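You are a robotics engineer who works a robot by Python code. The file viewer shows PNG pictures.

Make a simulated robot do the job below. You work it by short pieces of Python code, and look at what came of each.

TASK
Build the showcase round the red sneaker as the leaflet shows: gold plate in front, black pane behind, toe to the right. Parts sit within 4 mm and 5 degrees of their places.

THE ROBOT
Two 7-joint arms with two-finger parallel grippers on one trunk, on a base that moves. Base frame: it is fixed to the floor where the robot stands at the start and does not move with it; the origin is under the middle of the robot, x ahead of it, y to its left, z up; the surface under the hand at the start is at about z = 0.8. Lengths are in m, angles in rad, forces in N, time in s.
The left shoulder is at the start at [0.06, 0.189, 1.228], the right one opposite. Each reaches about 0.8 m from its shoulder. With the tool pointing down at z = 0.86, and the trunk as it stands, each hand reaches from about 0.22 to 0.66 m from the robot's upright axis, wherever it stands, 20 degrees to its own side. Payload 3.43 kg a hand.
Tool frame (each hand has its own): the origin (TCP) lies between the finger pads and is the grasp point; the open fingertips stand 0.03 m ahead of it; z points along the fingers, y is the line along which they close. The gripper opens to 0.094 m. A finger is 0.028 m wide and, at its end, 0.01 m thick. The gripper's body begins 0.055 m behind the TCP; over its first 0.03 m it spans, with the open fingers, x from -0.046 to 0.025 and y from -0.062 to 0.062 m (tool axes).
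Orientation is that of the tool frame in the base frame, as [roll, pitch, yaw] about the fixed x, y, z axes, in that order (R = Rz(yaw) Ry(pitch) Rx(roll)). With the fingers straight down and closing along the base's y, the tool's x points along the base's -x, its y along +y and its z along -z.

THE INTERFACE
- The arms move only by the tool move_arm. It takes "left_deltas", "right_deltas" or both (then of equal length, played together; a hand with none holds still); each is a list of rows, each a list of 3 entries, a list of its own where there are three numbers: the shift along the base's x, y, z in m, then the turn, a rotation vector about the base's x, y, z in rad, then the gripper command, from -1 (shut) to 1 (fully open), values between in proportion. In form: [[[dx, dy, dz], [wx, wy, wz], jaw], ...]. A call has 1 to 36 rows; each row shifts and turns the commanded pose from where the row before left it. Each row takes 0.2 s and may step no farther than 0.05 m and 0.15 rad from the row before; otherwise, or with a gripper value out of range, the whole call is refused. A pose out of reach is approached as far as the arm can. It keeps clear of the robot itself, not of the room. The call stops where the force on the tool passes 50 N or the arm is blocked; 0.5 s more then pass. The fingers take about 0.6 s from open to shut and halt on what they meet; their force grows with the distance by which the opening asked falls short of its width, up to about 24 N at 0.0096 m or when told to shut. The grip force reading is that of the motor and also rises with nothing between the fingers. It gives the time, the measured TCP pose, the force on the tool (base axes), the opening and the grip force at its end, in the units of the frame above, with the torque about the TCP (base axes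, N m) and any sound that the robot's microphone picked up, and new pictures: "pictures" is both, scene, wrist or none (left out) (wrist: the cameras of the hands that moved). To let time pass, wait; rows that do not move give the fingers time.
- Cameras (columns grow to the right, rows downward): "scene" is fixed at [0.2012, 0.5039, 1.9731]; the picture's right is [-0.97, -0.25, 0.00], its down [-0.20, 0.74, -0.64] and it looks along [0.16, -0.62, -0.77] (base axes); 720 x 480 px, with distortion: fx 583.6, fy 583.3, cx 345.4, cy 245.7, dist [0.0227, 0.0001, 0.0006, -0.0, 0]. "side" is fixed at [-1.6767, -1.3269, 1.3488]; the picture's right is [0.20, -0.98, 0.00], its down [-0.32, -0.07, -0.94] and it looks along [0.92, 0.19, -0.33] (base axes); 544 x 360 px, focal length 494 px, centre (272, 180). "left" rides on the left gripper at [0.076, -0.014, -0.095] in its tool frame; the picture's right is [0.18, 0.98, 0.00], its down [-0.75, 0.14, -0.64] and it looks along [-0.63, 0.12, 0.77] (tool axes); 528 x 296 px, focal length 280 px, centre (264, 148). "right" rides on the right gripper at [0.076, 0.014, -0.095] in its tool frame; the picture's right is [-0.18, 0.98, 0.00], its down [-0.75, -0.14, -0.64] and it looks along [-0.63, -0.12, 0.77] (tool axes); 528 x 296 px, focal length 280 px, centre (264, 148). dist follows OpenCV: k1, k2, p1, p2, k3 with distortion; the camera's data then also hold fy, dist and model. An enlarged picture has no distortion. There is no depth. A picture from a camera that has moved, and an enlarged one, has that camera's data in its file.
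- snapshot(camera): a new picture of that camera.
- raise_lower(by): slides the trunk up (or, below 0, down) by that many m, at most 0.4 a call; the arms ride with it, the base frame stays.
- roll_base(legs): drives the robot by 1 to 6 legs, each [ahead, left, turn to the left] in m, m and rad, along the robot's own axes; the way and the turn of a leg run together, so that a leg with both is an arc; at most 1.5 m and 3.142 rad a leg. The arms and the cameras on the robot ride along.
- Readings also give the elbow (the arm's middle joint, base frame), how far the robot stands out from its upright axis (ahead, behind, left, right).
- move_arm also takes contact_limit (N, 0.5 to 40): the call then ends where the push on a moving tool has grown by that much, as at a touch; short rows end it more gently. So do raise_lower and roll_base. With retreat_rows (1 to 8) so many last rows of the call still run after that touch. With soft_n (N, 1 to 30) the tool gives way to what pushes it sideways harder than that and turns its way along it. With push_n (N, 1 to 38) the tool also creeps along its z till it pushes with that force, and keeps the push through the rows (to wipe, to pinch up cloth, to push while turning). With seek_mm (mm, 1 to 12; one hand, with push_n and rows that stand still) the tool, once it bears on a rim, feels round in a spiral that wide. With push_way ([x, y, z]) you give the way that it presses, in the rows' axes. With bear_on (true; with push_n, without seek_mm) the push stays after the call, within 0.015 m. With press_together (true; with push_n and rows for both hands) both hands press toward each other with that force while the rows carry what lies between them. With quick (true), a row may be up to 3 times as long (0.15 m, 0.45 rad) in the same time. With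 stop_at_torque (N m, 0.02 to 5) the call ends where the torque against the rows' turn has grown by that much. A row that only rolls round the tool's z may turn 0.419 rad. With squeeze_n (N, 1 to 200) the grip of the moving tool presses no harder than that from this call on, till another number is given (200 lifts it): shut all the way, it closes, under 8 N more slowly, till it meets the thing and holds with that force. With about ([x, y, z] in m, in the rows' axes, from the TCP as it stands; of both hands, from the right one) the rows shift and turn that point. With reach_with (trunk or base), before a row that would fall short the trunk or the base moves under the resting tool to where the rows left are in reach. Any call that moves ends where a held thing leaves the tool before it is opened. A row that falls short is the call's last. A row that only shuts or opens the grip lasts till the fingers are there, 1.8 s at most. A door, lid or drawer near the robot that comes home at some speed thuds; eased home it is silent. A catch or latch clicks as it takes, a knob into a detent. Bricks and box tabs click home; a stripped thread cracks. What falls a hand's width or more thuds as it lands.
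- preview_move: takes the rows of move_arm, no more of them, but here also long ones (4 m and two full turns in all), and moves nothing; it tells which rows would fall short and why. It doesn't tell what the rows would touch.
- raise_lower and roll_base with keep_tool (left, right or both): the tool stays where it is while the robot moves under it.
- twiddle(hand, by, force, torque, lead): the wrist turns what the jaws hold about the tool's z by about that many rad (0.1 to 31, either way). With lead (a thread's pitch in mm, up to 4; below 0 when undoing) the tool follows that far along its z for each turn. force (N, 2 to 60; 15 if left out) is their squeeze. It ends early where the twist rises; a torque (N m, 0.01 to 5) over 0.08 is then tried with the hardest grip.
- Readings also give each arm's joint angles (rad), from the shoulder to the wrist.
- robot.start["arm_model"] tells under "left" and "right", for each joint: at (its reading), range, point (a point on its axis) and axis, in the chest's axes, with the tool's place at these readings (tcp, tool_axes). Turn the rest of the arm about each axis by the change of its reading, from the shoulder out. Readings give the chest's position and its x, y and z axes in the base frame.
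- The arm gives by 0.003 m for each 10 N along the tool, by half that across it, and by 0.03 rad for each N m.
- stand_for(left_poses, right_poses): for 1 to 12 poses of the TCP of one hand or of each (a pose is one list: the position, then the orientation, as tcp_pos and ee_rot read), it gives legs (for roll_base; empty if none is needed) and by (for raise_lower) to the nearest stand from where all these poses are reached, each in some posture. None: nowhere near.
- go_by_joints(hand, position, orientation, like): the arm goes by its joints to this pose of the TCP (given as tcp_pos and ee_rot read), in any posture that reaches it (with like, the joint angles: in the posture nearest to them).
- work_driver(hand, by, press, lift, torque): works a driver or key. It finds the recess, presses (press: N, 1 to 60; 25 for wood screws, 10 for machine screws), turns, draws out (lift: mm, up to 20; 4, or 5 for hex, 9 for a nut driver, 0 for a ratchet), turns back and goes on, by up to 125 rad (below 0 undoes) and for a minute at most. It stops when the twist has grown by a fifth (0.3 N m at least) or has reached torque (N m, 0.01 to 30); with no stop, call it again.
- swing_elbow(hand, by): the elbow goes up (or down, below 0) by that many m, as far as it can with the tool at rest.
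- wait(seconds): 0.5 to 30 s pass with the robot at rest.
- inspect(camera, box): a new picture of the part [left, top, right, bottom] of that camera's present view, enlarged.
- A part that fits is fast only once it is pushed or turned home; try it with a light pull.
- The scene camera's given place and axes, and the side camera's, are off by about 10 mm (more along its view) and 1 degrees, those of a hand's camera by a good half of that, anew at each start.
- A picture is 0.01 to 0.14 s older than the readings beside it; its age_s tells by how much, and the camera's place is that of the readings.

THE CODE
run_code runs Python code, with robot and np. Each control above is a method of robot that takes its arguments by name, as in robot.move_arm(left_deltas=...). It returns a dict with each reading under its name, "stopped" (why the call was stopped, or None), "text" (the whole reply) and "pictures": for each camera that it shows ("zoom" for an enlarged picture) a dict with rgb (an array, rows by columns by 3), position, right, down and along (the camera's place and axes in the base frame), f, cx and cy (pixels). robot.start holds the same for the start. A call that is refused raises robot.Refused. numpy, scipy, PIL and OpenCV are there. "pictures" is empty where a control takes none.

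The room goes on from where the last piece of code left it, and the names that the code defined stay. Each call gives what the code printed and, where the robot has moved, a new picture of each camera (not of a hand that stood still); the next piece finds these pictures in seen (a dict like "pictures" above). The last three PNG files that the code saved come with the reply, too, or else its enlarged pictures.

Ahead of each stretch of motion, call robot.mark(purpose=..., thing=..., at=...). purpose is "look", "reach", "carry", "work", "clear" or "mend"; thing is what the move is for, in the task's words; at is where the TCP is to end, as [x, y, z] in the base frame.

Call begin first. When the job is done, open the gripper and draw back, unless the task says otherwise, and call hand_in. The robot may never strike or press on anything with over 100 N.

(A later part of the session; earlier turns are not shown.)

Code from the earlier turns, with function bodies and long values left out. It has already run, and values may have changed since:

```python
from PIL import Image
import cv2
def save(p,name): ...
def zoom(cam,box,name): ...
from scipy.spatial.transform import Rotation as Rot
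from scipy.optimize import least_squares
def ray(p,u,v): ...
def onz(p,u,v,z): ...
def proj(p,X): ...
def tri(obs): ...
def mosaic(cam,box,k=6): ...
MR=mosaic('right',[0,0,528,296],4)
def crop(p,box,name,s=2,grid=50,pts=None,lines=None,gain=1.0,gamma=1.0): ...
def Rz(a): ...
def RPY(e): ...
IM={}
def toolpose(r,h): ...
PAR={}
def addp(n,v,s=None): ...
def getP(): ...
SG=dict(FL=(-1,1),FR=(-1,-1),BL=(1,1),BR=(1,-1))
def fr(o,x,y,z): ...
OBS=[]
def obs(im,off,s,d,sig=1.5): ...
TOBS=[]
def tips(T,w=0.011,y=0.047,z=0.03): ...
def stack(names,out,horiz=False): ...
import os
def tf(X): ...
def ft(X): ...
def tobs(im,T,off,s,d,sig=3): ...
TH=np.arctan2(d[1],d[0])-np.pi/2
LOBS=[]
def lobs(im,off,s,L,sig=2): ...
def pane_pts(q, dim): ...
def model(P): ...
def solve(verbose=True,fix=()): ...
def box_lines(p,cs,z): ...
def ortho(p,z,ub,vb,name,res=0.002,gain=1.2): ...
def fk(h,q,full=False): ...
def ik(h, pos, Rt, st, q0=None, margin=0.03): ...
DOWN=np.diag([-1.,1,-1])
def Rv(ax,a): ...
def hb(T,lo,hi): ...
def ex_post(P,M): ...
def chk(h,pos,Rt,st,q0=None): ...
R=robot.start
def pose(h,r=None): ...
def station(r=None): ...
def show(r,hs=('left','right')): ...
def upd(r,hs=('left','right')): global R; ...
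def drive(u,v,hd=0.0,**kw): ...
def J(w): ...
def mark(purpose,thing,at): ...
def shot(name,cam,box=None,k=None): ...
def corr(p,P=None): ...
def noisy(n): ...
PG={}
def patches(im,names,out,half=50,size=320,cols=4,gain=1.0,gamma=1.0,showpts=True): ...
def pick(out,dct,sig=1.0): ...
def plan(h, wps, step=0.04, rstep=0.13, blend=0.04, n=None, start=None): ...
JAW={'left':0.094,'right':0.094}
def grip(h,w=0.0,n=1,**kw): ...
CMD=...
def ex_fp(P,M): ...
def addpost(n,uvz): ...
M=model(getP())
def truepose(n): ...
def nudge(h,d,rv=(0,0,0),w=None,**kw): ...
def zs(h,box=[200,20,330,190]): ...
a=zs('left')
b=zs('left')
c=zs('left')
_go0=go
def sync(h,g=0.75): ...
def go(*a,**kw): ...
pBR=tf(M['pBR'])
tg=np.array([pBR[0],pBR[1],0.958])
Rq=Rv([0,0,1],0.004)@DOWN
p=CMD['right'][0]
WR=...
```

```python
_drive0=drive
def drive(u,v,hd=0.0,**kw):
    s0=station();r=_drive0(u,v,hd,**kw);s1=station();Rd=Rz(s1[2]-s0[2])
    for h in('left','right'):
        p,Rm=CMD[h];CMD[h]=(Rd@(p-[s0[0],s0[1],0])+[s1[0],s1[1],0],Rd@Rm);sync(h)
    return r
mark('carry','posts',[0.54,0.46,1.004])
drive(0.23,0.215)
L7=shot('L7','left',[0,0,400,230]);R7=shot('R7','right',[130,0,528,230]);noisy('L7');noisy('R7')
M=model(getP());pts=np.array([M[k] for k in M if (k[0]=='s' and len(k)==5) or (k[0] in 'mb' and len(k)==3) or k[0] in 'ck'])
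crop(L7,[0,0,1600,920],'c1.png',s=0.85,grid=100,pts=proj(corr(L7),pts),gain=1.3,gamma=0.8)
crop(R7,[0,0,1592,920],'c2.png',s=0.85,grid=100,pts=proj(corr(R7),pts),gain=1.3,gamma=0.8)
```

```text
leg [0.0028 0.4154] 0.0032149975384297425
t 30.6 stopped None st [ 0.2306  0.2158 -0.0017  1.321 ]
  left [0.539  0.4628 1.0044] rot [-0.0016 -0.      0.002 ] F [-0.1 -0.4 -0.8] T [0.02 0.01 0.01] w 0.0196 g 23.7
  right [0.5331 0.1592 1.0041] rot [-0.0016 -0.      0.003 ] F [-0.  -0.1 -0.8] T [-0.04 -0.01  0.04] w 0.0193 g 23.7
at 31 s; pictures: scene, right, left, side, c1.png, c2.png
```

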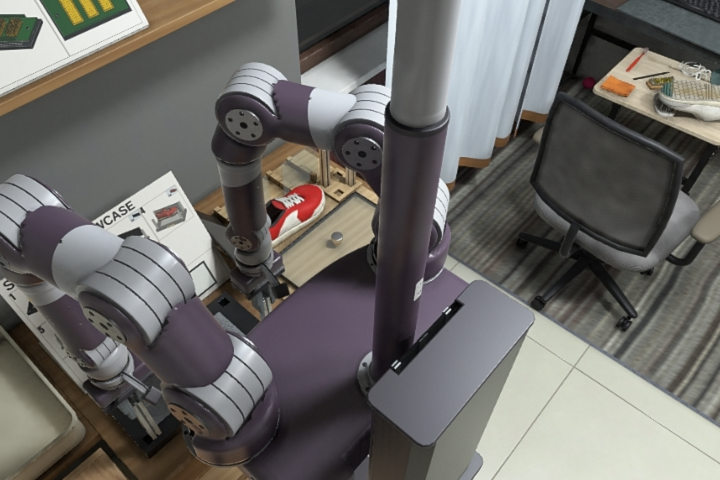

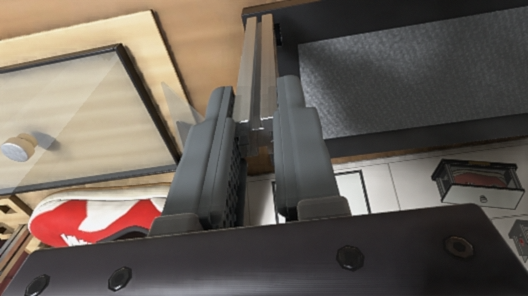

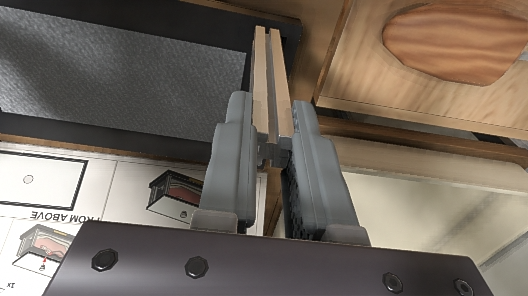

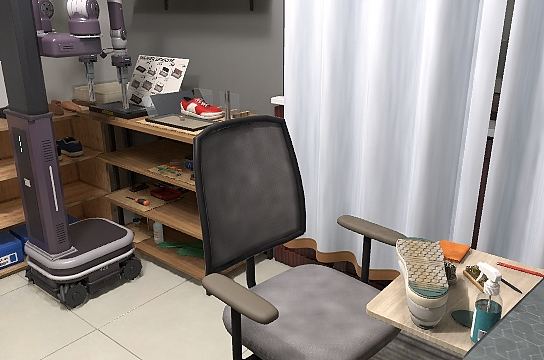

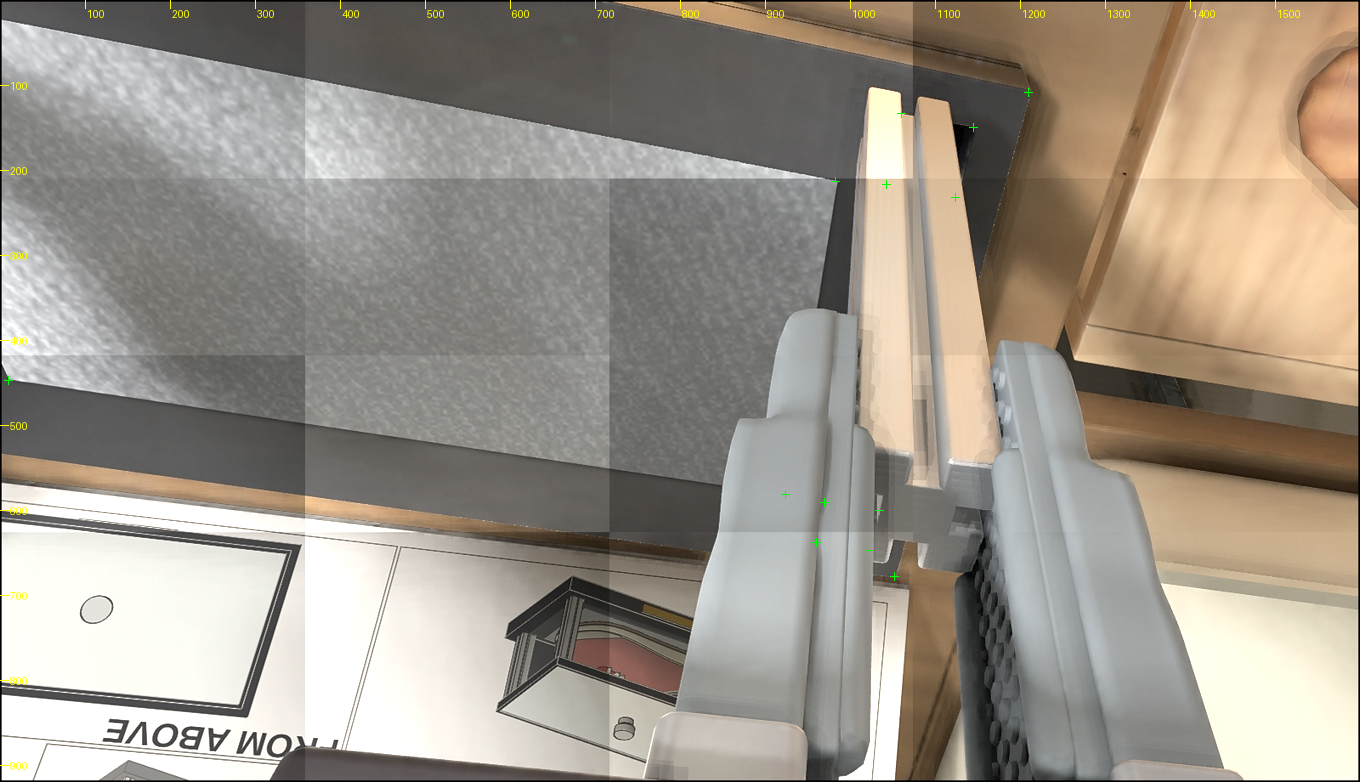

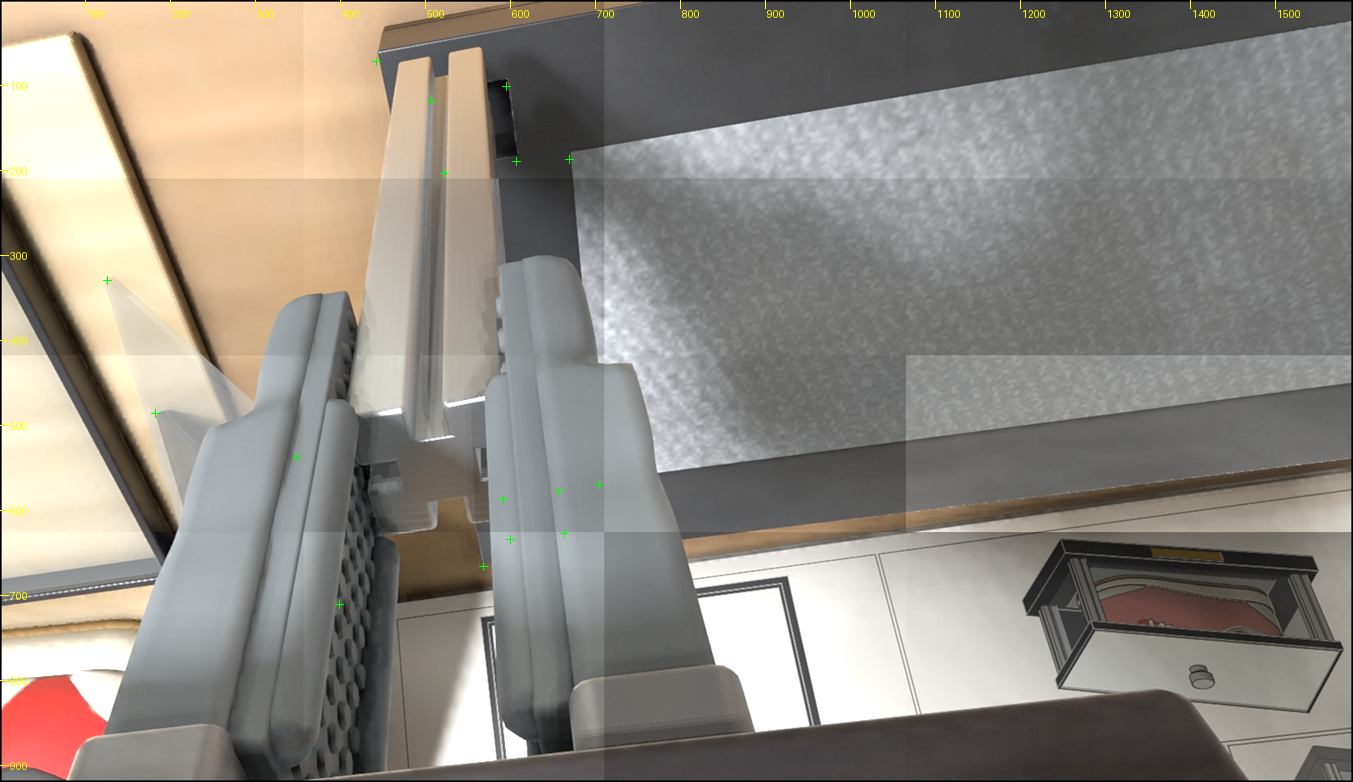

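```python
from scipy.ndimage import map_coordinates,gaussian_filter
def mosaic(cam,box,k=6):
    W,H={'scene':(720,480),'side':(544,360),'left':(528,296),'right':(528,296)}[cam]
    f0={'scene':583.6,'side':494.5,'left':279.5,'right':279.5}[cam]
    c0={'scene':(345.4,245.7),'side':(272,180),'left':(264,148),'right':(264,148)}[cam]
    tw,th=W/k,H/k;l,t,r,b=box
    nx=max(1,int(np.ceil((r-l-tw)/(tw*0.85)-1e-9))+1);ny=max(1,int(np.ceil((b-t-th)/(th*0.85)-1e-9))+1)
    F=f0*k;CX=(c0[0]-l)*k;CY=(c0[1]-t)*k;sh=(int((b-t)*k),int((r-l)*k))
    acc=np.zeros(sh+(3,),np.float32);wt=np.zeros(sh,np.float32)
    for y in np.linspace(t,max(t,b-th),ny):
        for x in np.linspace(l,max(l,r-tw),nx):
            x0=min(x,W-tw);y0=min(y,H-th)
            p=robot.inspect(camera=cam,box=[float(x0),float(y0),float(x0+tw),float(y0+th)])['pictures']['zoom']
            s=F/p['f'];Ma=np.array([[s,0,CX-s*p['cx']+0.5*s-0.5],[0,s,CY-s*p['cy']+0.5*s-0.5]])
            a=np.asarray(p['rgb']).astype(np.float32);hh,ww=a.shape[:2]
            m=np.minimum(np.minimum(np.arange(hh),np.arange(hh)[::-1])[:,None]/hh,np.minimum(np.arange(ww),np.arange(ww)[::-1])[None,:]/ww).clip(0,0.15).astype(np.float32)+1e-4
            im=cv2.warpAffine(a,Ma,sh[::-1],flags=cv2.INTER_CUBIC,borderMode=cv2.BORDER_REPLICATE);m=cv2.warpAffine(m,Ma,sh[::-1],flags=cv2.INTER_LINEAR)
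            ov=(m>0.01)&(wt>0.01)
            if ov.sum()>500: im*=np.clip((acc[ov]/wt[ov][:,None]).mean(0)/np.maximum(im[ov].mean(0),1),0.6,1.6)
            acc+=im*m[...,None];wt+=m
    out=acc/np.maximum(wt,1e-9)[...,None];out*=min(1.0,250/np.percentile(out,99.5))
    q={kk:np.array(p[kk],float) for kk in ['position','right','down','along']}
    q.update(rgb=np.clip(out,0,255).astype(np.uint8),f=F,cx=CX,cy=CY,cam=cam);return q
def ttool(n):
    s=PAR['n_'+n][0];T=IM[n]['T'];return T[0]+s[:3],Rot.from_rotvec(s[3:]).as_matrix()@T[1]
def handmask(n,extra=()):
    p=corr(IM[n]);T=ttool(n);h=IM[n]['cam'];w=IM[n]['R'][h+'_width']/2;m=np.zeros(p['rgb'].shape[:2],np.uint8)
    B=[((-0.016,s*(w-0.002),-0.055),(0.016,s*(w+0.019),0.007)) for s in(1,-1)]+[((-0.016,s*(w-0.001),0),(0.016,s*(w+0.013),0.032)) for s in(1,-1)]+[((-0.025,-0.05,-0.075),(0.025,0.05,-0.054))]+list(extra)
    for lo,hi in B:
        c=np.array([T[0]+T[1]@np.array([x,y,z]) for x in(lo[0],hi[0]) for y in(lo[1],hi[1]) for z in(lo[2],hi[2])])
        cv2.fillConvexPoly(m,cv2.convexHull(proj(p,c).astype(np.int32)),1)
    return cv2.dilate(m,np.ones((13,13),np.uint8))
POSTBOX=[((-0.012,-0.012,0),(0.012,0.012,0.155))]
def edges(n,E,mask=None,w=10,sig=1.0,thr=2.0,keep=4):
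    p=corr(IM[n]);M=model(getP());a=gaussian_filter(np.asarray(p['rgb']).astype(float),(1,1,0));H,W=a.shape[:2];found=[]
    for e in E:
        A,B=e[:2];t0,t1=e[2:] if len(e)>2 else(0.03,0.97)
        LOBS[:]=[o for o in LOBS if not(o[0]==n and o[1]==A and o[2]==B)]
        X=M[A]+np.linspace(t0,t1,80)[:,None]*(M[B]-M[A]);X=X[(X-p['position'])@p['along']>0.03]
        if len(X)<3: continue
        q=proj(p,X);d=q[-1]-q[0];d/=np.linalg.norm(d);nn=np.array([-d[1],d[0]]);S_=np.arange(-w,w+0.01,0.5);got=[]
        for c in q:
            if not(w+4<c[0]<W-w-4 and w+4<c[1]<H-w-4) or (mask is not None and any(mask[int(c[1]+k*nn[1]),int(c[0]+k*nn[0])] for k in(-w/2,0,w/2))): continue
            G=c[None,None]+S_[:,None,None]*nn+np.arange(-3,4)[None,:,None]*d
            pr=np.stack([map_coordinates(a[...,k],[G[...,1]-0.5,G[...,0]-0.5],order=1).mean(1) for k in range(3)],1)
            g=np.linalg.norm(np.gradient(pr,0.5,axis=0),axis=1)/1.7;i=int(g.argmax())
            if g[i]<thr or i<3 or i>len(g)-4: continue
            ww=g[i-3:i+4]**3;got.append([(c-q[0])@d,(S_[i-3:i+4]*ww).sum()/ww.sum()])
        if len(got)<5: continue
        got=np.array(got);f=least_squares(lambda x:x[0]+x[1]*(got[:,0]-got[:,0].mean())-got[:,1],[np.median(got[:,1]),0],loss='cauchy',f_scale=0.6);ok=np.abs(f.fun)<1.2
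        if ok.sum()<max(5,0.5*len(got)): continue
        for t in np.linspace(got[ok,0].min(),got[ok,0].max(),keep if np.ptp(got[ok,0])>150 else 2):
            c=q[0]+t*d+nn*(f.x[0]+f.x[1]*(t-got[:,0].mean()));LOBS.append((n,A,B,c[0],c[1],sig))
        found.append((A+'-'+B,int(ok.sum()),round(float(f.x[0]),1)))
    print(n,found)
MATE=[('mFL','mFR'),('mBL','mBR'),('mFL','mBL'),('mFR','mBR')]
def fitim(n,extra=()):
    global OBS,LOBS,TOBS
    sv=(OBS,LOBS,TOBS);OBS=[o for o in sv[0] if o[0]==n];LOBS=[o for o in sv[1] if o[0]==n];TOBS=[]
    try: solve(['n_'+n]+list(extra),fix=[k for k in PAR if k!='n_'+n and k not in extra])
    finally: OBS,LOBS,TOBS=sv
edges('L7',MATE,handmask('L7',POSTBOX),w=12);edges('R7',MATE,handmask('R7',POSTBOX),w=12)
obs('R7',(0,0),0.85,dict(sFRFL=(509,79),sFRBL=(518,156),bFR=(379,53)),1.5);obs('L7',(0,0),0.85,dict(sFLFL=(973,127),bFL=(1029,89)),1.5)
solve(['ct','cr','n_L7','n_R7','base','mat','zt','bdim','sock'])
crop(L7,[960,80,1200,200],'a.png',s=5,grid=20);crop(L7,[990,490,1230,690],'b.png',s=5,grid=20);stack(['a.png','b.png'],'c1.png')
crop(R7,[400,30,640,150],'a.png',s=5,grid=20);crop(R7,[390,440,630,640],'b.png',s=5,grid=20);stack(['a.png','b.png'],'c2.png');os.remove('a.png');os.remove('b.png')
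```

```text
L7 [('mFL-mFR', 68, 1.4), ('mBL-mBR', 69, 0.4), ('mFL-mBL', 20, -2.2)]
R7 [('mFL-mFR', 63, 8.8), ('mBL-mBR', 67, 4.8), ('mFR-mBR', 12, -2.4)]
ct_scene [-0.0032 -0.0034  0.0026] +- [0.0021 0.002  0.0011]
cr_scene [-0.0028 -0.0096 -0.0037] +- [0.0013 0.0014 0.0009]
ct_side [0.0056 0.014  0.0042] +- [0.0028 0.0035 0.0037]
cr_side [-0.0032 -0.0104 -0.0001] +- [0.0017 0.0013 0.0014]
ct_left [-0.0028 -0.0051 -0.0022] +- [0.0004 0.0006 0.0008]
cr_left [-0.0009  0.0065  0.0071] +- [0.0017 0.0017 0.0011]
ct_right [ 0.001  -0.0002  0.0071] +- [0.0005 0.0006 0.0009]
cr_right [-0.0073  0.0026 -0.0019] +- [0.0017 0.0015 0.0012]
zt [0.7998] +- [0.001]
base [ 0.7     0.0004 -0.4805] +- [0.0006 0.0004 0.0007]
bdim [0.0946 0.178  0.0252] +- [0.0002 0.0002 0.0004]
sock [0.072  0.1552 0.0103] +- [0.0001 0.0002 0.0001]
mat [0.06   0.1302] +- [0.0001 0.0002]
n_L7 [-0.0001 -0.      0.0001 -0.0002  0.0002 -0.0001] +- [0.0004 0.0004 0.0004 0.0009 0.001  0.0009]
n_R7 [ 0.0005 -0.0007  0.0002 -0.0004 -0.0002 -0.0002] +- [0.0004 0.0005 0.0004 0.001  0.001  0.0009]
rms 1.172343971943193 [('L4', 'pFRFR', [-5.0, -2.5]), ('MS', 'lFL', [-1.5, 5.9]), ('MR', 'tip', [-2.0, -10.4])]
at 31 s; pictures: c1.png, c2.png
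```

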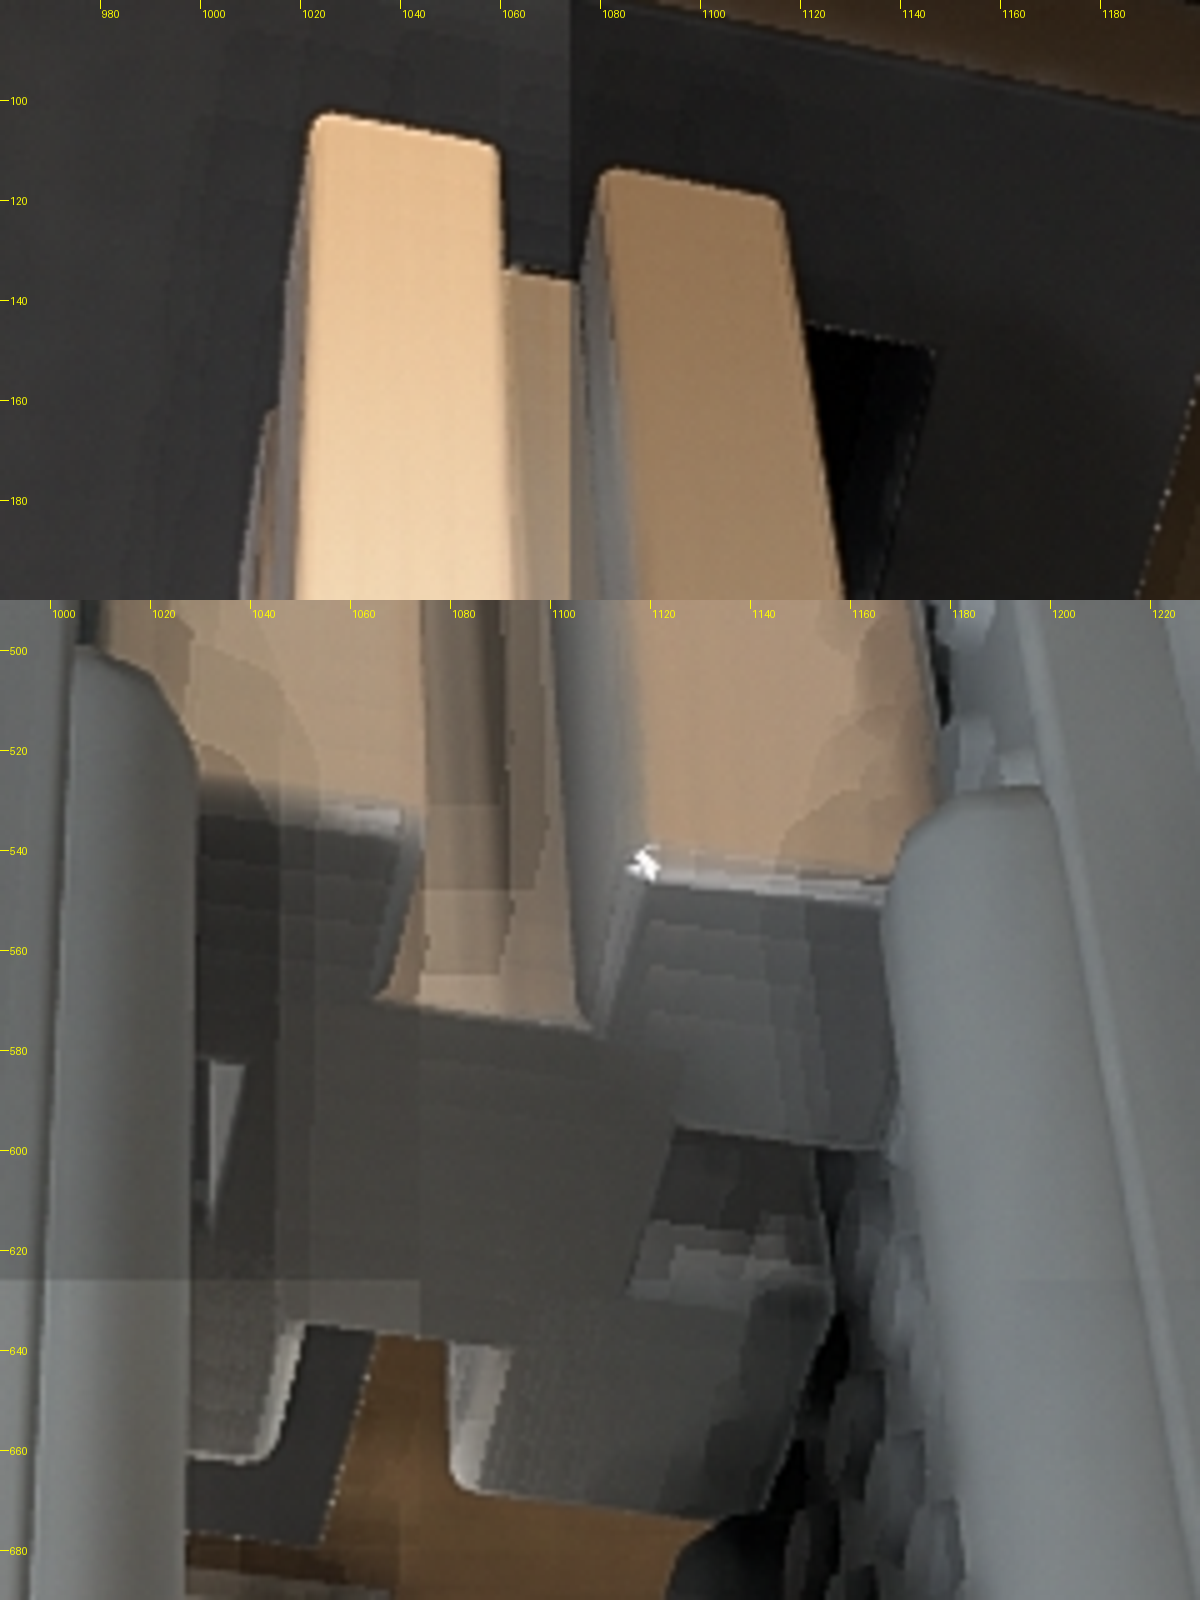

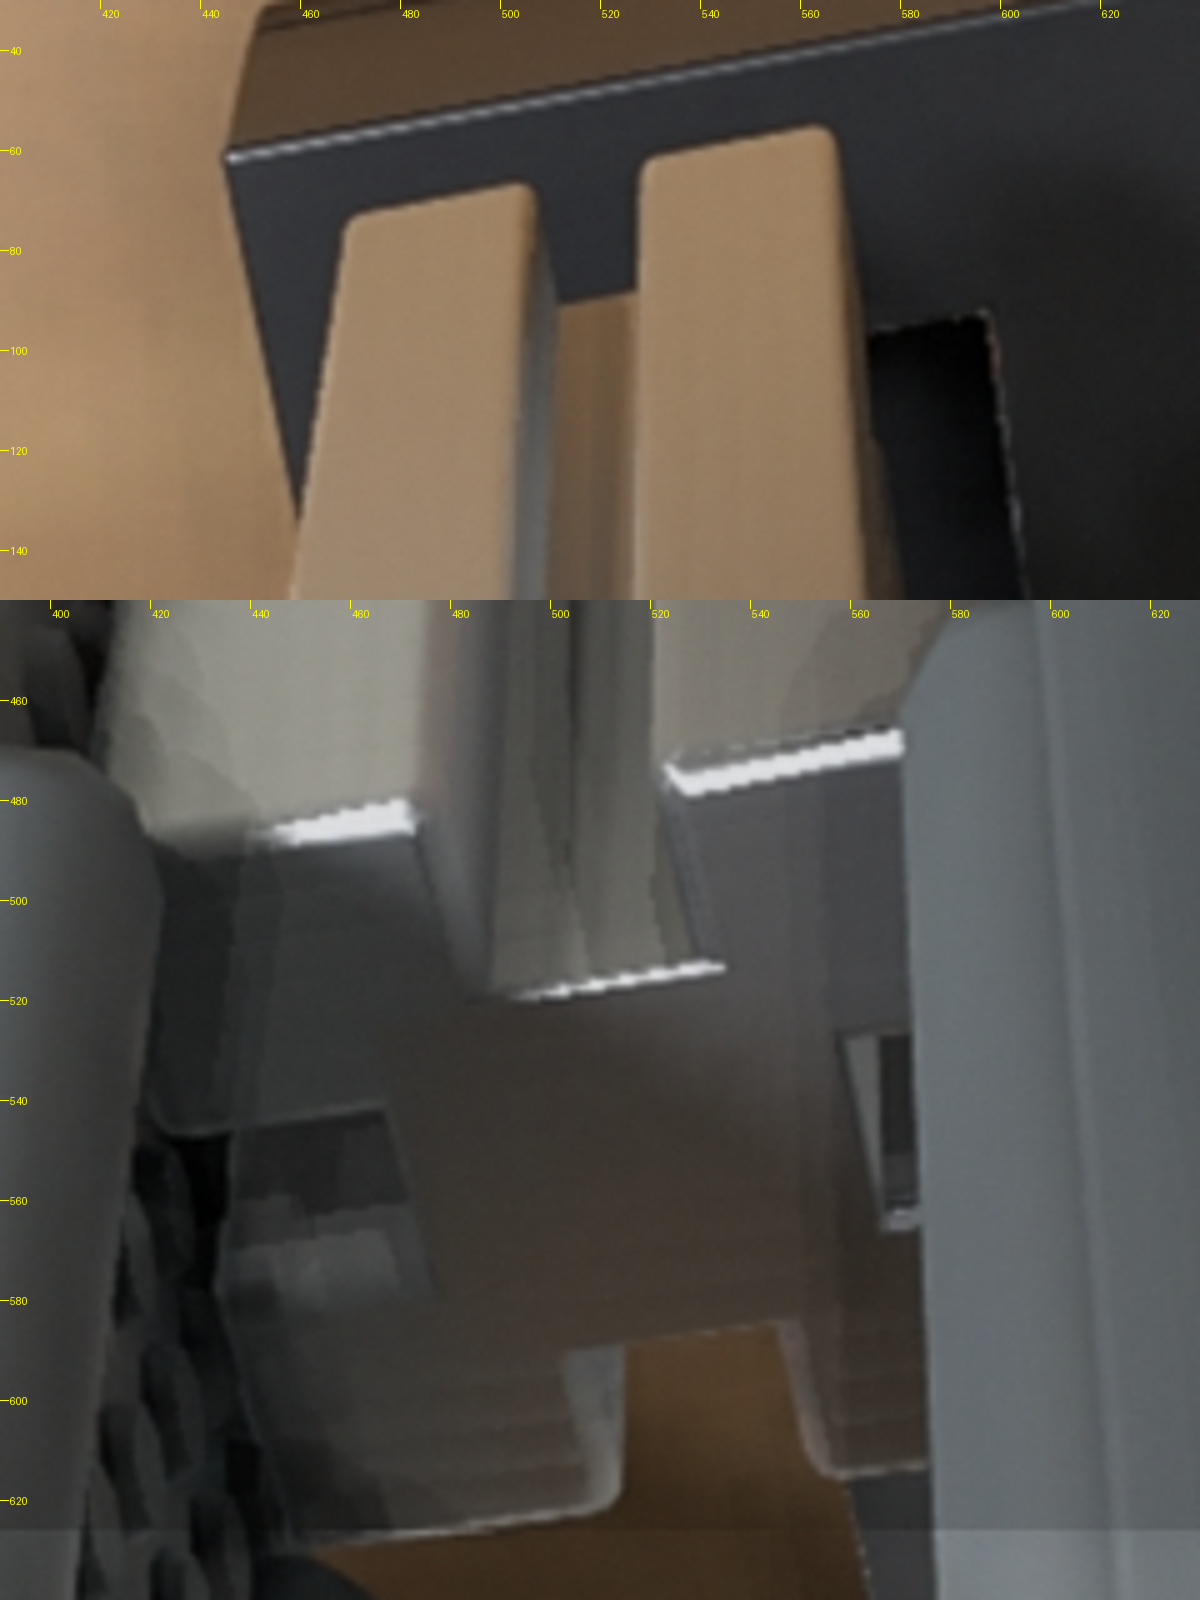

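```python
def postpts(L=0.147,w=0.01,g=0.0023,gd=0.005):
    return dict(bFR=(-w,-w,-L),bFL=(-w,w,-L),bFRa=(-w,-g,-L),bFLa=(-w,g,-L),tFRa=(-w,-g,0),tFLa=(-w,g,0),fR=(-w+gd,-g,0),fL=(-w+gd,g,0),kR=(w-gd,-g,0),kL=(w-gd,g,0))
def heldpost(n,bot,top,z0=0.0045):
    p=corr(IM[n]);T=ttool(n);Rt=T[1]@DOWN;pp_=postpts();names=[];uv=[]
    for off,s,d in(bot,top):
        for k,(x,y) in d.items(): names.append(k);uv.append([off[0]+x/s,off[1]+y/s])
    X=np.array([pp_[k] for k in names])
    def res(x): return np.concatenate([((proj(p,T[0]+(x[:3]+X@Rot.from_rotvec(x[3:]).as_matrix().T)@Rt.T)-uv)/2).ravel(),[(x[2]+z0)/0.001,x[5]/0.02]])
    s=least_squares(res,[0,0,-z0,0,0,0],x_scale=0.001);x=s.x;b=x[:3]+Rot.from_rotvec(x[3:]).apply([0,0,-0.147])
    print(n,'top',x[:3],'rot',x[3:],'bottom',b,'res',(s.fun[:-2]*2).round(1));return b,Rot.from_rotvec(x[3:]).as_matrix()
HP={}
HP['left']=heldpost('L7',((960,80),5,dict(bFR=(312,110),bFL=(781,199),bFRa=(499,146),bFLa=(601,164))),((990,490),5,dict(fR=(372,398),fL=(600,432),kR=(305,722),kL=(512,748),tFRa=(420,228),tFLa=(635,268))))
HP['right']=heldpost('R7',((400,30),5,dict(bFR=(347,217),bFL=(833,121),bFRa=(533,179),bFLa=(641,159))),((390,440),5,dict(fR=(490,400),fL=(725,366),kR=(562,750),kL=(797,720),tFRa=(417,212),tFLa=(668,172))))
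M=model(getP());BY=PAR['base'][0][2]-TH;print(BY,[tf(M['s'+k]) for k in SG],truepose('L7')[0],CMD['left'][0])
def post_target(h,k,dz):
    b,Rp=HP[h];Rw=Rz(BY)@Rp.T   # hand axes such that the post is upright and square to the base
    return tf(M['s'+k])+[0,0,dz]-Rw@b,Rw@DOWN
tg,Rg=post_target('left','BL',0.006);print(tg,Rot.from_matrix(Rg@DOWN.T).as_rotvec())
```

```text
L7 top [ 0.0014  0.0003 -0.0048] rot [-0.0015  0.0038  0.0094] bottom [ 0.0008  0.0001 -0.1518] res [ 0.3  0.3  0.3 -0.4 -0.8 -0.3  0.4  0.1  2.8  1.  -2.6 -0.4  0.7  1.3 -2.3  0.9  1.5 -0.  -0.3 -2.4]
R7 top [-0.0002  0.0001 -0.0045] rot [-0.0008  0.0025 -0.0025] bottom [-0.0006  0.     -0.1515] res [-0.2 -0.2 -0.2  0.1 -0.2  0.1  0.5 -0.2 -0.3 -0.4 -4.1  0.   4.   1.2 -2.   1.5  4.2 -1.6 -1.7 -0.3]
-0.009864331828047801 [array([0.5533, 0.4737, 0.825 ]), array([0.5502, 0.1632, 0.825 ]), array([0.6972, 0.4723, 0.825 ]), array([0.6941, 0.1618, 0.825 ])] [0.5389 0.4627 1.0045] [0.5394 0.4622 1.0043]
[0.6958 0.472  0.9828] [ 0.0015 -0.0038 -0.0193]
at 31 s; pictures: none, as the robot has not moved
```

```python
HP['left']=(HP['left'][0],Rot.from_rotvec([-0.0015,0.0038,0.004]).as_matrix())
tg,Rg=post_target('left','BL',0.006)
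mark('carry','post',tg-[0,0,0.025])
go(left=[(tg+[-0.02,0,0.018],Rg,None),(tg,Rg,None)],step=0.03,blend=0.02)
def lookpost(n,h,k,box):
    p=shot(n,h,box);noisy(n);edges(n,MATE,handmask(n,POSTBOX),w=14);fitim(n)
    M=model(getP());tp,tR=truepose(n);b=tp+tR@DOWN@HP[h][0]
    print('bottom - socket mm',((b-tf(M['s'+k]))*1000).round(1),'tilt',Rot.from_matrix(tR@DOWN@HP[h][1]@Rz(-BY)).as_rotvec())
    pts=[M['s'+k+j] for j in SG]+[M['b'+k],M['m'+k]]+[ft(b+tR@DOWN@HP[h][1]@np.array([-0.01,s*0.01,0])) for s in(1,-1)]
    q=proj(corr(p),np.array(pts));c=proj(corr(p),M['s'+k])[0]
    l,t=int(c[0]-170),int(max(0,c[1]-140));print('crop',l,t)
    crop(p,[l,t,l+340,t+260],'c1.png',s=3.5,grid=20,pts=q,gain=1.6,gamma=0.7);return b-tf(M['s'+k])
e=lookpost('L8','left','BL',[60,0,400,130])
```

```text
t 32.4 stopped None st [ 0.2316  0.2157 -0.0019  1.318 ]
  left [0.6946 0.47   0.9822] rot [ 0.0016 -0.006  -0.014 ] F [-0.9  0.8 -1.6] T [ 0.02 -0.01 -0.02] w 0.0196 g 24.3
   ["left joints allow a turn about the tool's z of: [2.793, -3.142]"]
   err left [-1.2 -2.  -0.6] [ 0.0001 -0.0022 -0.0001]
L8 [('mBL-mBR', 18, 2.2), ('mFL-mBL', 6, 1.9)]
n_L8 [ 0.0005  0.0001  0.0001  0.0001 -0.0003  0.0001] +- [0.0002 0.0002 0.0005 0.001  0.001  0.001 ]
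rms 0.10038332335961868 []
bottom - socket mm [-0.4 -1.7  5.5] tilt [ 0.0002 -0.0024 -0.    ]
crop 655 8
at 32 s; pictures: scene, left, side, c1.png
```

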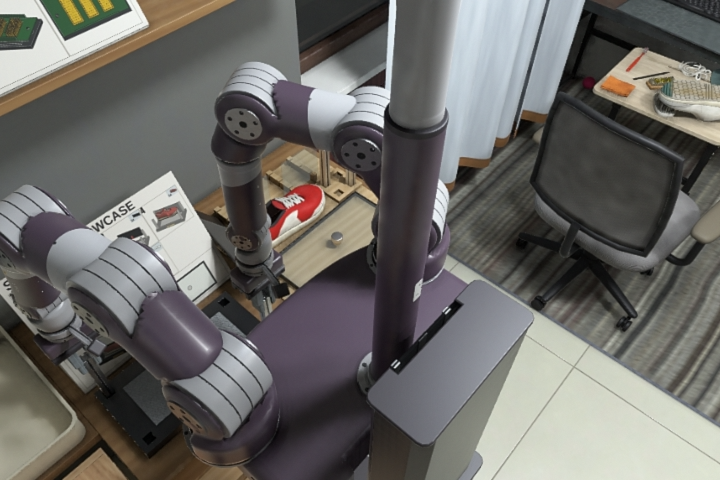

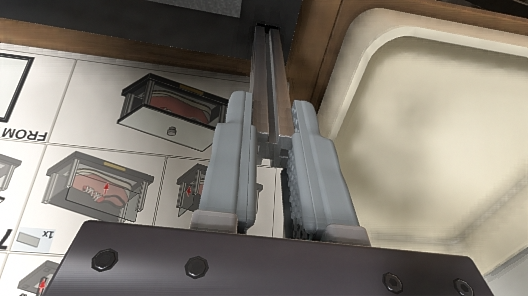

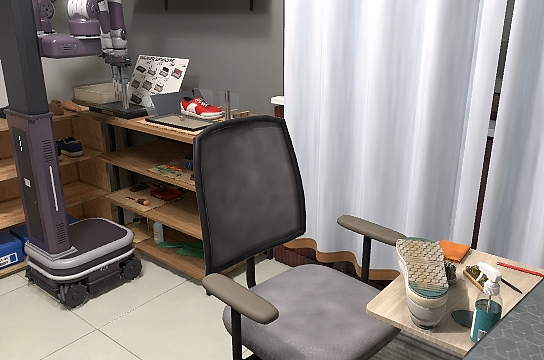

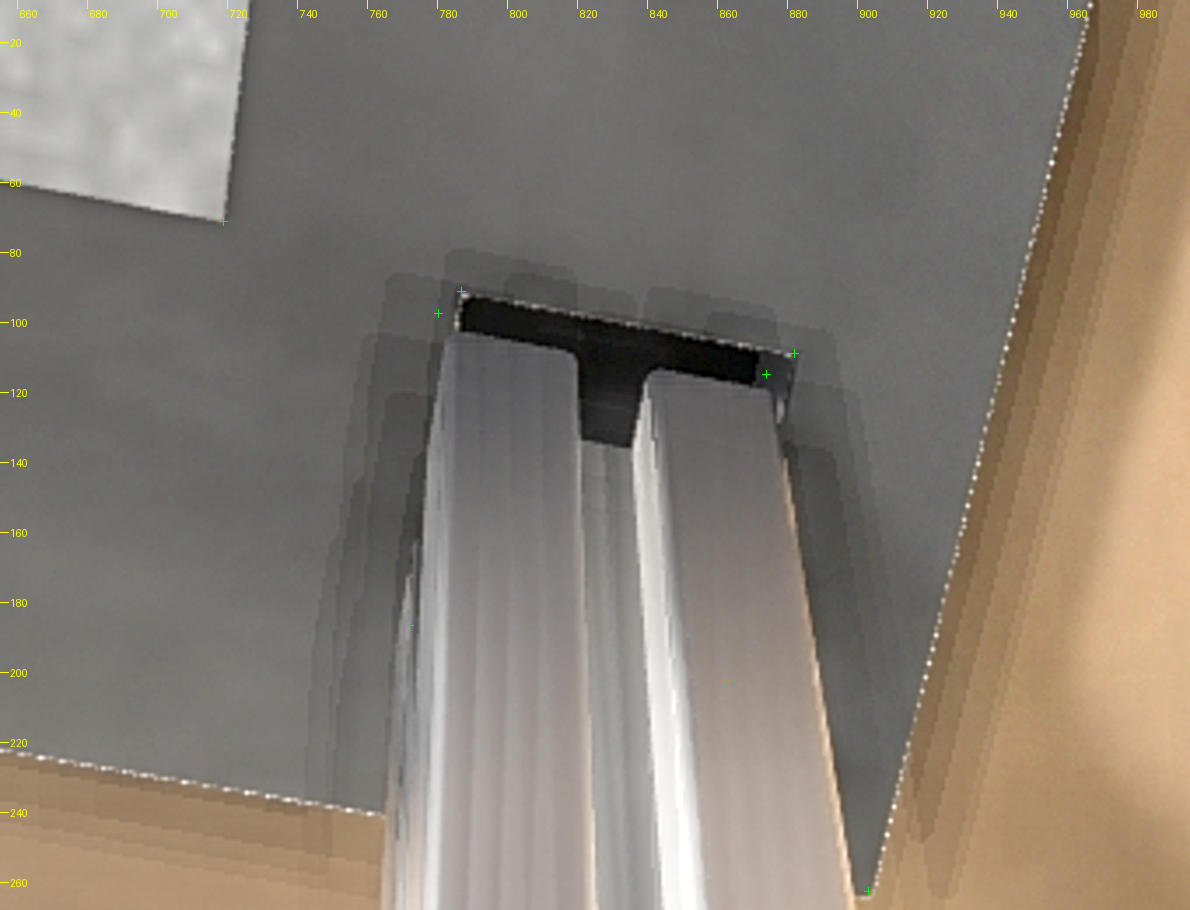

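```python
for n,p in IM.items():
    if 'T' in p:
        T=p['T'];A=np.stack([p['right'],p['down'],p['along']],1)
        print(n,p['cam'],(T[1].T@(p['position']-T[0])*1000).round(2),Rot.from_matrix(T[1].T@A).as_rotvec().round(4))
```

```text
MR right [ 76.39  16.   -95.9 ] [-0.5047 -0.6104  1.6761]
ML left [ 77.28 -15.8  -94.34] [-0.583  -0.4839  1.3244]
L1 left [ 75.66 -14.85 -94.9 ] [-0.5819 -0.4808  1.3247]
R1 right [ 76.14  17.16 -93.64] [-0.5061 -0.6091  1.6756]
L2 left [ 75.64 -13.37 -93.28] [-0.5822 -0.4839  1.3271]
R2 right [ 76.19  15.98 -93.06] [-0.5049 -0.6104  1.6779]
L3 left [ 77.47 -13.88 -94.53] [-0.58   -0.4824  1.3261]
L4 left [ 77.02 -15.87 -94.88] [-0.5797 -0.4834  1.3285]
R4 right [ 76.95  13.79 -94.31] [-0.507  -0.6102  1.678 ]
L5 left [ 74.56 -17.2  -94.39] [-0.5791 -0.4836  1.3269]
R6 right [ 78.76  14.95 -94.22] [-0.5046 -0.6093  1.6752]
L7 left [ 75.78 -14.97 -94.18] [-0.5809 -0.4816  1.3234]
R7 right [ 77.43  15.42 -95.62] [-0.5017 -0.6076  1.6768]
L8 left [ 75.   -14.09 -94.57] [-0.5801 -0.4822  1.3259]
at 32 s; pictures: none, as the robot has not moved
```

```python
EX={}
for h,s in(('left',-1),('right',1)):
    rv=[Rot.from_matrix(p['T'][1].T@np.stack([p['right'],p['down'],p['along']],1)) for p in IM.values() if p['cam']==h]
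    EX[h]=(np.array([0.0762,s*0.0148,-0.0945]),Rot.concatenate(rv).mean().as_matrix())
def regularise(p):
    if p.get('reg'): return
    e,E=EX[p['cam']];A=Rot.from_matrix(np.stack([p['right'],p['down'],p['along']],1)).as_matrix()
    Rc=A@E.T;pc=p['position']-Rc@e;T=p['T']
    Rm=Rot.from_matrix(np.array([Rc,T[1]])).mean().as_matrix();pm=(pc+T[0])/2
    A=Rm@E;p.update(T=(pm,Rm),position=pm+Rm@e,right=A[:,0],down=A[:,1],along=A[:,2],reg=True)
for n,p in IM.items():
    if 'T' in p:
        regularise(p)
TOBS[:]=[(o[0],(IM[o[0]]['T'] if 'T' in IM[o[0]] else MR['T']))+tuple(o[2:]) for o in TOBS]
# finger tips seen by a hand's own camera do not depend on that picture's pose noise: give them their own copy
for i,o in enumerate(TOBS):
    if 'T' in IM[o[0]] and not o[0].endswith('_t'):
        q=dict(IM[o[0]]);q.pop('nk',None);IM[o[0]+'_t']=q;TOBS[i]=(o[0]+'_t',)+tuple(o[1:])
_shot0=shot
def shot(name,cam,box=None,k=None):
    p=_shot0(name,cam,box,k)
    if 'T' in p: regularise(p);noisy(name)
    return p
obs('L8',(655,8),3.5,dict(sBLFR=(458,292),sBLFL=(796,355),bBL=(871,898)),1.0)
solve(['ct','cr','n_','base','mat','zt','bdim','sock','tipw'])
HP['left']=heldpost('L7',((960,80),5,dict(bFR=(312,110),bFL=(781,199),bFRa=(499,146),bFLa=(601,164))),((990,490),5,dict(fR=(372,398),fL=(600,432),kR=(305,722),kL=(512,748),tFRa=(420,228),tFLa=(635,268))))
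HP['right']=heldpost('R7',((400,30),5,dict(bFR=(347,217),bFL=(833,121),bFRa=(533,179),bFLa=(641,159))),((390,440),5,dict(fR=(490,400),fL=(725,366),kR=(562,750),kL=(797,720),tFRa=(417,212),tFLa=(668,172))))
M=model(getP());BY=PAR['base'][0][2]-TH
tp,tR=truepose('L8');e=tp+tR@DOWN@HP['left'][0]-tf(M['sBL']);print(e*1000,Rot.from_matrix(tR@DOWN@HP['left'][1]@Rz(-BY)).as_rotvec())
```

```text
ct_scene [-0.0027 -0.0029  0.003 ] +- [0.0021 0.002  0.0011]
cr_scene [-0.0025 -0.0098 -0.0038] +- [0.0013 0.0015 0.0009]
ct_side [0.0046 0.0117 0.0038] +- [0.0027 0.0035 0.0038]
cr_side [-0.0041 -0.0102  0.0003] +- [0.0017 0.0012 0.0014]
ct_left [-0.0027 -0.0056 -0.0022] +- [0.0003 0.0005 0.0008]
cr_left [-0.0024  0.0066  0.0061] +- [0.0017 0.0016 0.001 ]
ct_right [ 0.0014 -0.0007  0.0063] +- [0.0003 0.0005 0.0008]
cr_right [-0.0063  0.0025 -0.0024] +- [0.0018 0.0015 0.0012]
zt [0.8002] +- [0.001]
base [ 0.6994  0.0005 -0.4803] +- [0.0005 0.0004 0.0007]
bdim [0.0946 0.1778 0.0252] +- [0.0002 0.0002 0.0004]
sock [0.0719 0.1551 0.0103] +- [0.0001 0.0001 0.    ]
mat [0.0599 0.1301] +- [0.0001 0.0002]
tipw [0.0138 0.03   0.048 ] +- [0.0001 0.0007 0.0002]
n_L1 [ 0.0001 -0.0005  0.0001 -0.0004 -0.0001 -0.0004] +- [0.0004 0.0004 0.0004 0.001  0.0009 0.001 ]
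n_R1 [ 0.0001  0.      0.0001  0.0002 -0.0002  0.0001] +- [0.0005 0.0004 0.0004 0.001  0.0009 0.0009]
n_MR [-0.0001  0.0002  0.0001  0.0002  0.      0.0002] +- [0.0004 0.0004 0.0005 0.001  0.0009 0.001 ]
n_ML [-0.      0.0004  0.      0.0003 -0.      0.0004] +- [0.0005 0.0004 0.0004 0.001  0.0009 0.001 ]
n_L2 [-0.0006 -0.0003 -0.0004  0.0002 -0.     -0.0005] +- [0.0003 0.0003 0.0004 0.001  0.001  0.001 ]
n_R2 [ 0.0005  0.0001  0.0002  0.0001  0.0001 -0.0007] +- [0.0004 0.0003 0.0004 0.001  0.001  0.001 ]
n_L3 [ 0.  0. -0.  0.  0. -0.] +- [0.0005 0.0005 0.0005 0.001  0.001  0.001 ]
n_L4 [-0.0004 -0.0001 -0.0002  0.0002  0.0001  0.    ] +- [0.0004 0.0003 0.0004 0.001  0.001  0.001 ]
n_R4 [ 0.0002  0.0005  0.     -0.      0.      0.0004] +- [0.0003 0.0003 0.0004 0.001  0.001  0.001 ]
n_L5 [-0.0001  0.0003  0.0001  0.0001 -0.0001  0.    ] +- [0.0003 0.0003 0.0004 0.001  0.0009 0.0009]
n_R6 [ 0. -0.  0. -0. -0. -0.] +- [0.0005 0.0005 0.0005 0.001  0.001  0.001 ]
n_L7 [-0.0004 -0.0001 -0.0001 -0.0002  0.0004  0.0001] +- [0.0004 0.0003 0.0004 0.0009 0.001  0.0009]
n_R7 [ 0.0001 -0.0009  0.0002 -0.0004 -0.0001 -0.0002] +- [0.0003 0.0004 0.0004 0.001  0.0009 0.0009]
n_L8 [ 0.0005  0.0003 -0.0001  0.0001 -0.0002  0.0002] +- [0.0004 0.0003 0.0005 0.001  0.001  0.0009]
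rms 1.1293494539940374 [('MS', 'lFL', [-2.4, 6.1]), ('MR_t', 'tip', [-1.4, -11.0]), ('L4', 'pFRFR', [-5.7, -3.2])]
L7 top [ 0.0008  0.0003 -0.0047] rot [-0.0017  0.0022  0.0081] bottom [ 0.0005  0.     -0.1517] res [ 0.3  0.3  0.2 -0.4 -0.8 -0.2  0.4  0.1  2.8  1.1 -2.6 -0.4  0.8  1.2 -2.3  0.8  1.5  0.1 -0.3 -2.4]
R7 top [ 0.0002  0.0002 -0.0047] rot [-0.0007 -0.001  -0.0025] bottom [ 0.0004  0.0001 -0.1517] res [-0.3 -0.2 -0.1  0.  -0.2  0.1  0.6 -0.2 -0.4 -0.4 -4.  -0.   4.   1.5 -1.9  1.8  4.1 -1.8 -1.6 -0.6]
[ 0.4295 -0.9783  4.978 ] [-0.0001 -0.0035  0.0039]
at 32 s; pictures: none, as the robot has not moved
```

```python
def rows_move(h,ds,**kw):
    rows=[[ft(d[:3]).tolist(),(ft(d[3:]) if len(d)>3 else np.zeros(3)).tolist(),J(JAW[h])] for d in map(np.array,ds)]
    r=robot.move_arm(**{h+'_deltas':rows},pictures='none',**kw);upd(r,(h,))
    if r['stopped'] or 'push_n' in kw or 'soft_n' in kw: CMD[h]=pose(h)
    else:
        for d in map(np.array,ds): CMD[h]=(CMD[h][0]+d[:3],(Rot.from_rotvec(d[3:]).as_matrix() if len(d)>3 else np.eye(3))@CMD[h][1])
    return r
mark('work','post',tp+[0,0,-0.025])
rows_move('left',[[-0.0004,0.001,-0.002],[0,0,-0.003],[0,0,-0.005],[0,0,-0.005],[0,0,-0.005],[0,0,-0.004],[0,0,-0.003]],contact_limit=5)
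print('bottom z',pose('left')[0][2]-0.1517)
```

```text
t 33.7 stopped stopped in row 4 (left hand): the force on the tool changed by as much as was asked; the commanded pose now lies on the row's line, as far along as the tool got st [ 0.232   0.216  -0.0019  1.3179]
  left [0.6964 0.4729 0.9762] rot [ 0.0016 -0.006  -0.014 ] F [-0.5  0.5 -0.6] T [ 0.02 -0.04  0.03] w 0.0196 g 24.1
   ["left joints allow a turn about the tool's z of: [2.793, -3.142]", "stopped in row 4 (left hand): the force on the tool changed by as much as was asked; the commanded pose now lies on the row's line, as far along as the tool got"]
bottom z 0.8244999999999998
at 34 s; pictures: scene, left, side
```

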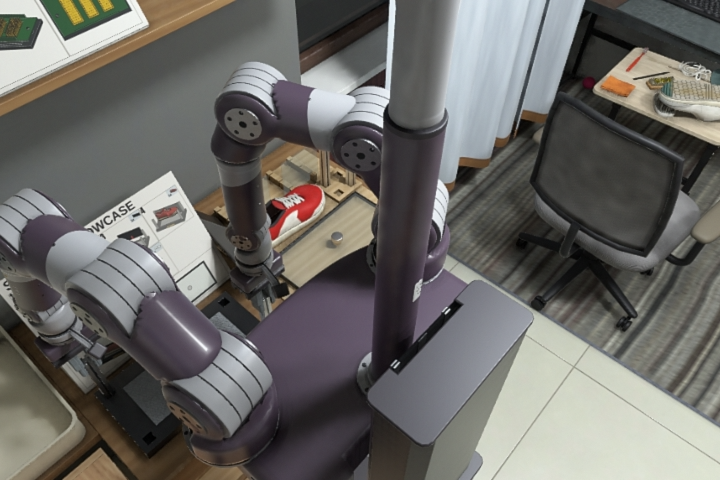

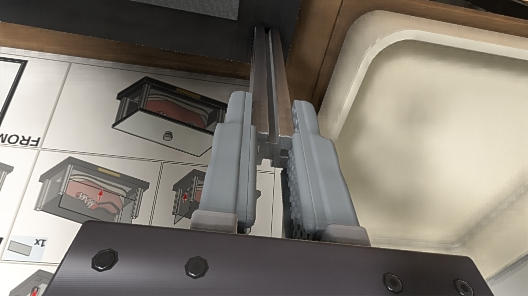

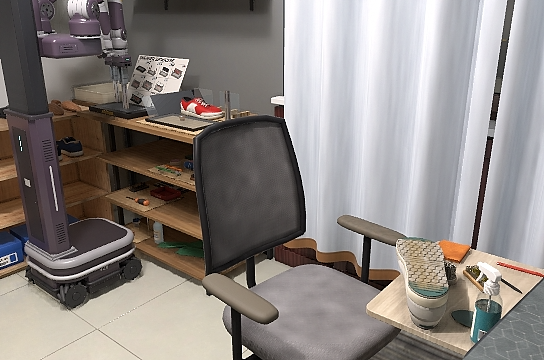

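```python
def lookpost(n,h,k,box=None):
    p=shot(n,h,box or [200,0,332,74],6);edges(n,MATE,handmask(n,POSTBOX),w=14)
    M=model(getP());tp,tR=truepose(n);b=tp+tR@DOWN@HP[h][0]
    print('bottom - socket mm (by readings)',((b-tf(M['s'+k]))*1000).round(1))
    pts=[M['s'+k+j] for j in SG]+[ft(b+tR@DOWN@HP[h][1]@np.array([-0.01,s*0.01,0])) for s in(1,-1)]
    q=proj(corr(p),np.array(pts));c=q[4:].mean(0)
    l,t=int(c[0]-150),int(max(0,c[1]-80));PG['post']=(n,h,k,l,t)
    crop(p,[l,t,l+300,t+200],'c1.png',s=4,grid=20,pts=q,gain=1.7,gamma=0.65)
def measpost(sFR,sFL,pFR=None,pFL=None):
    n,h,k,l,t=PG['post'];obs(n,(l,t),4,{'s'+k+'FR':sFR,'s'+k+'FL':sFL},1.0);fitim(n)
    M=model(getP());tp,tR=truepose(n);b=tp+tR@DOWN@HP[h][0]
    if pFR:
        C=corr(IM[n]);a1,a2=[tf(onz(C,l+x/4,t+y/4,b[2])) for x,y in(pFR,pFL)];d=a2-a1
        print('post edge len',np.linalg.norm(d),'yaw err',np.arctan2(-d[0],d[1])-BY);b=(a1+a2)/2+Rz(BY)@[0.01,0,0]
    e=b-tf(M['s'+k]);print('bottom - socket mm',(e*1000).round(2));return e
lookpost('L9','left','BL')
```

```text
L9 [('mBL-mBR', 7, -9.9), ('mFL-mBL', 6, 1.0)]
bottom - socket mm (by readings) [ 1.2  0.6 -1.2]
at 34 s; pictures: c1.png
```

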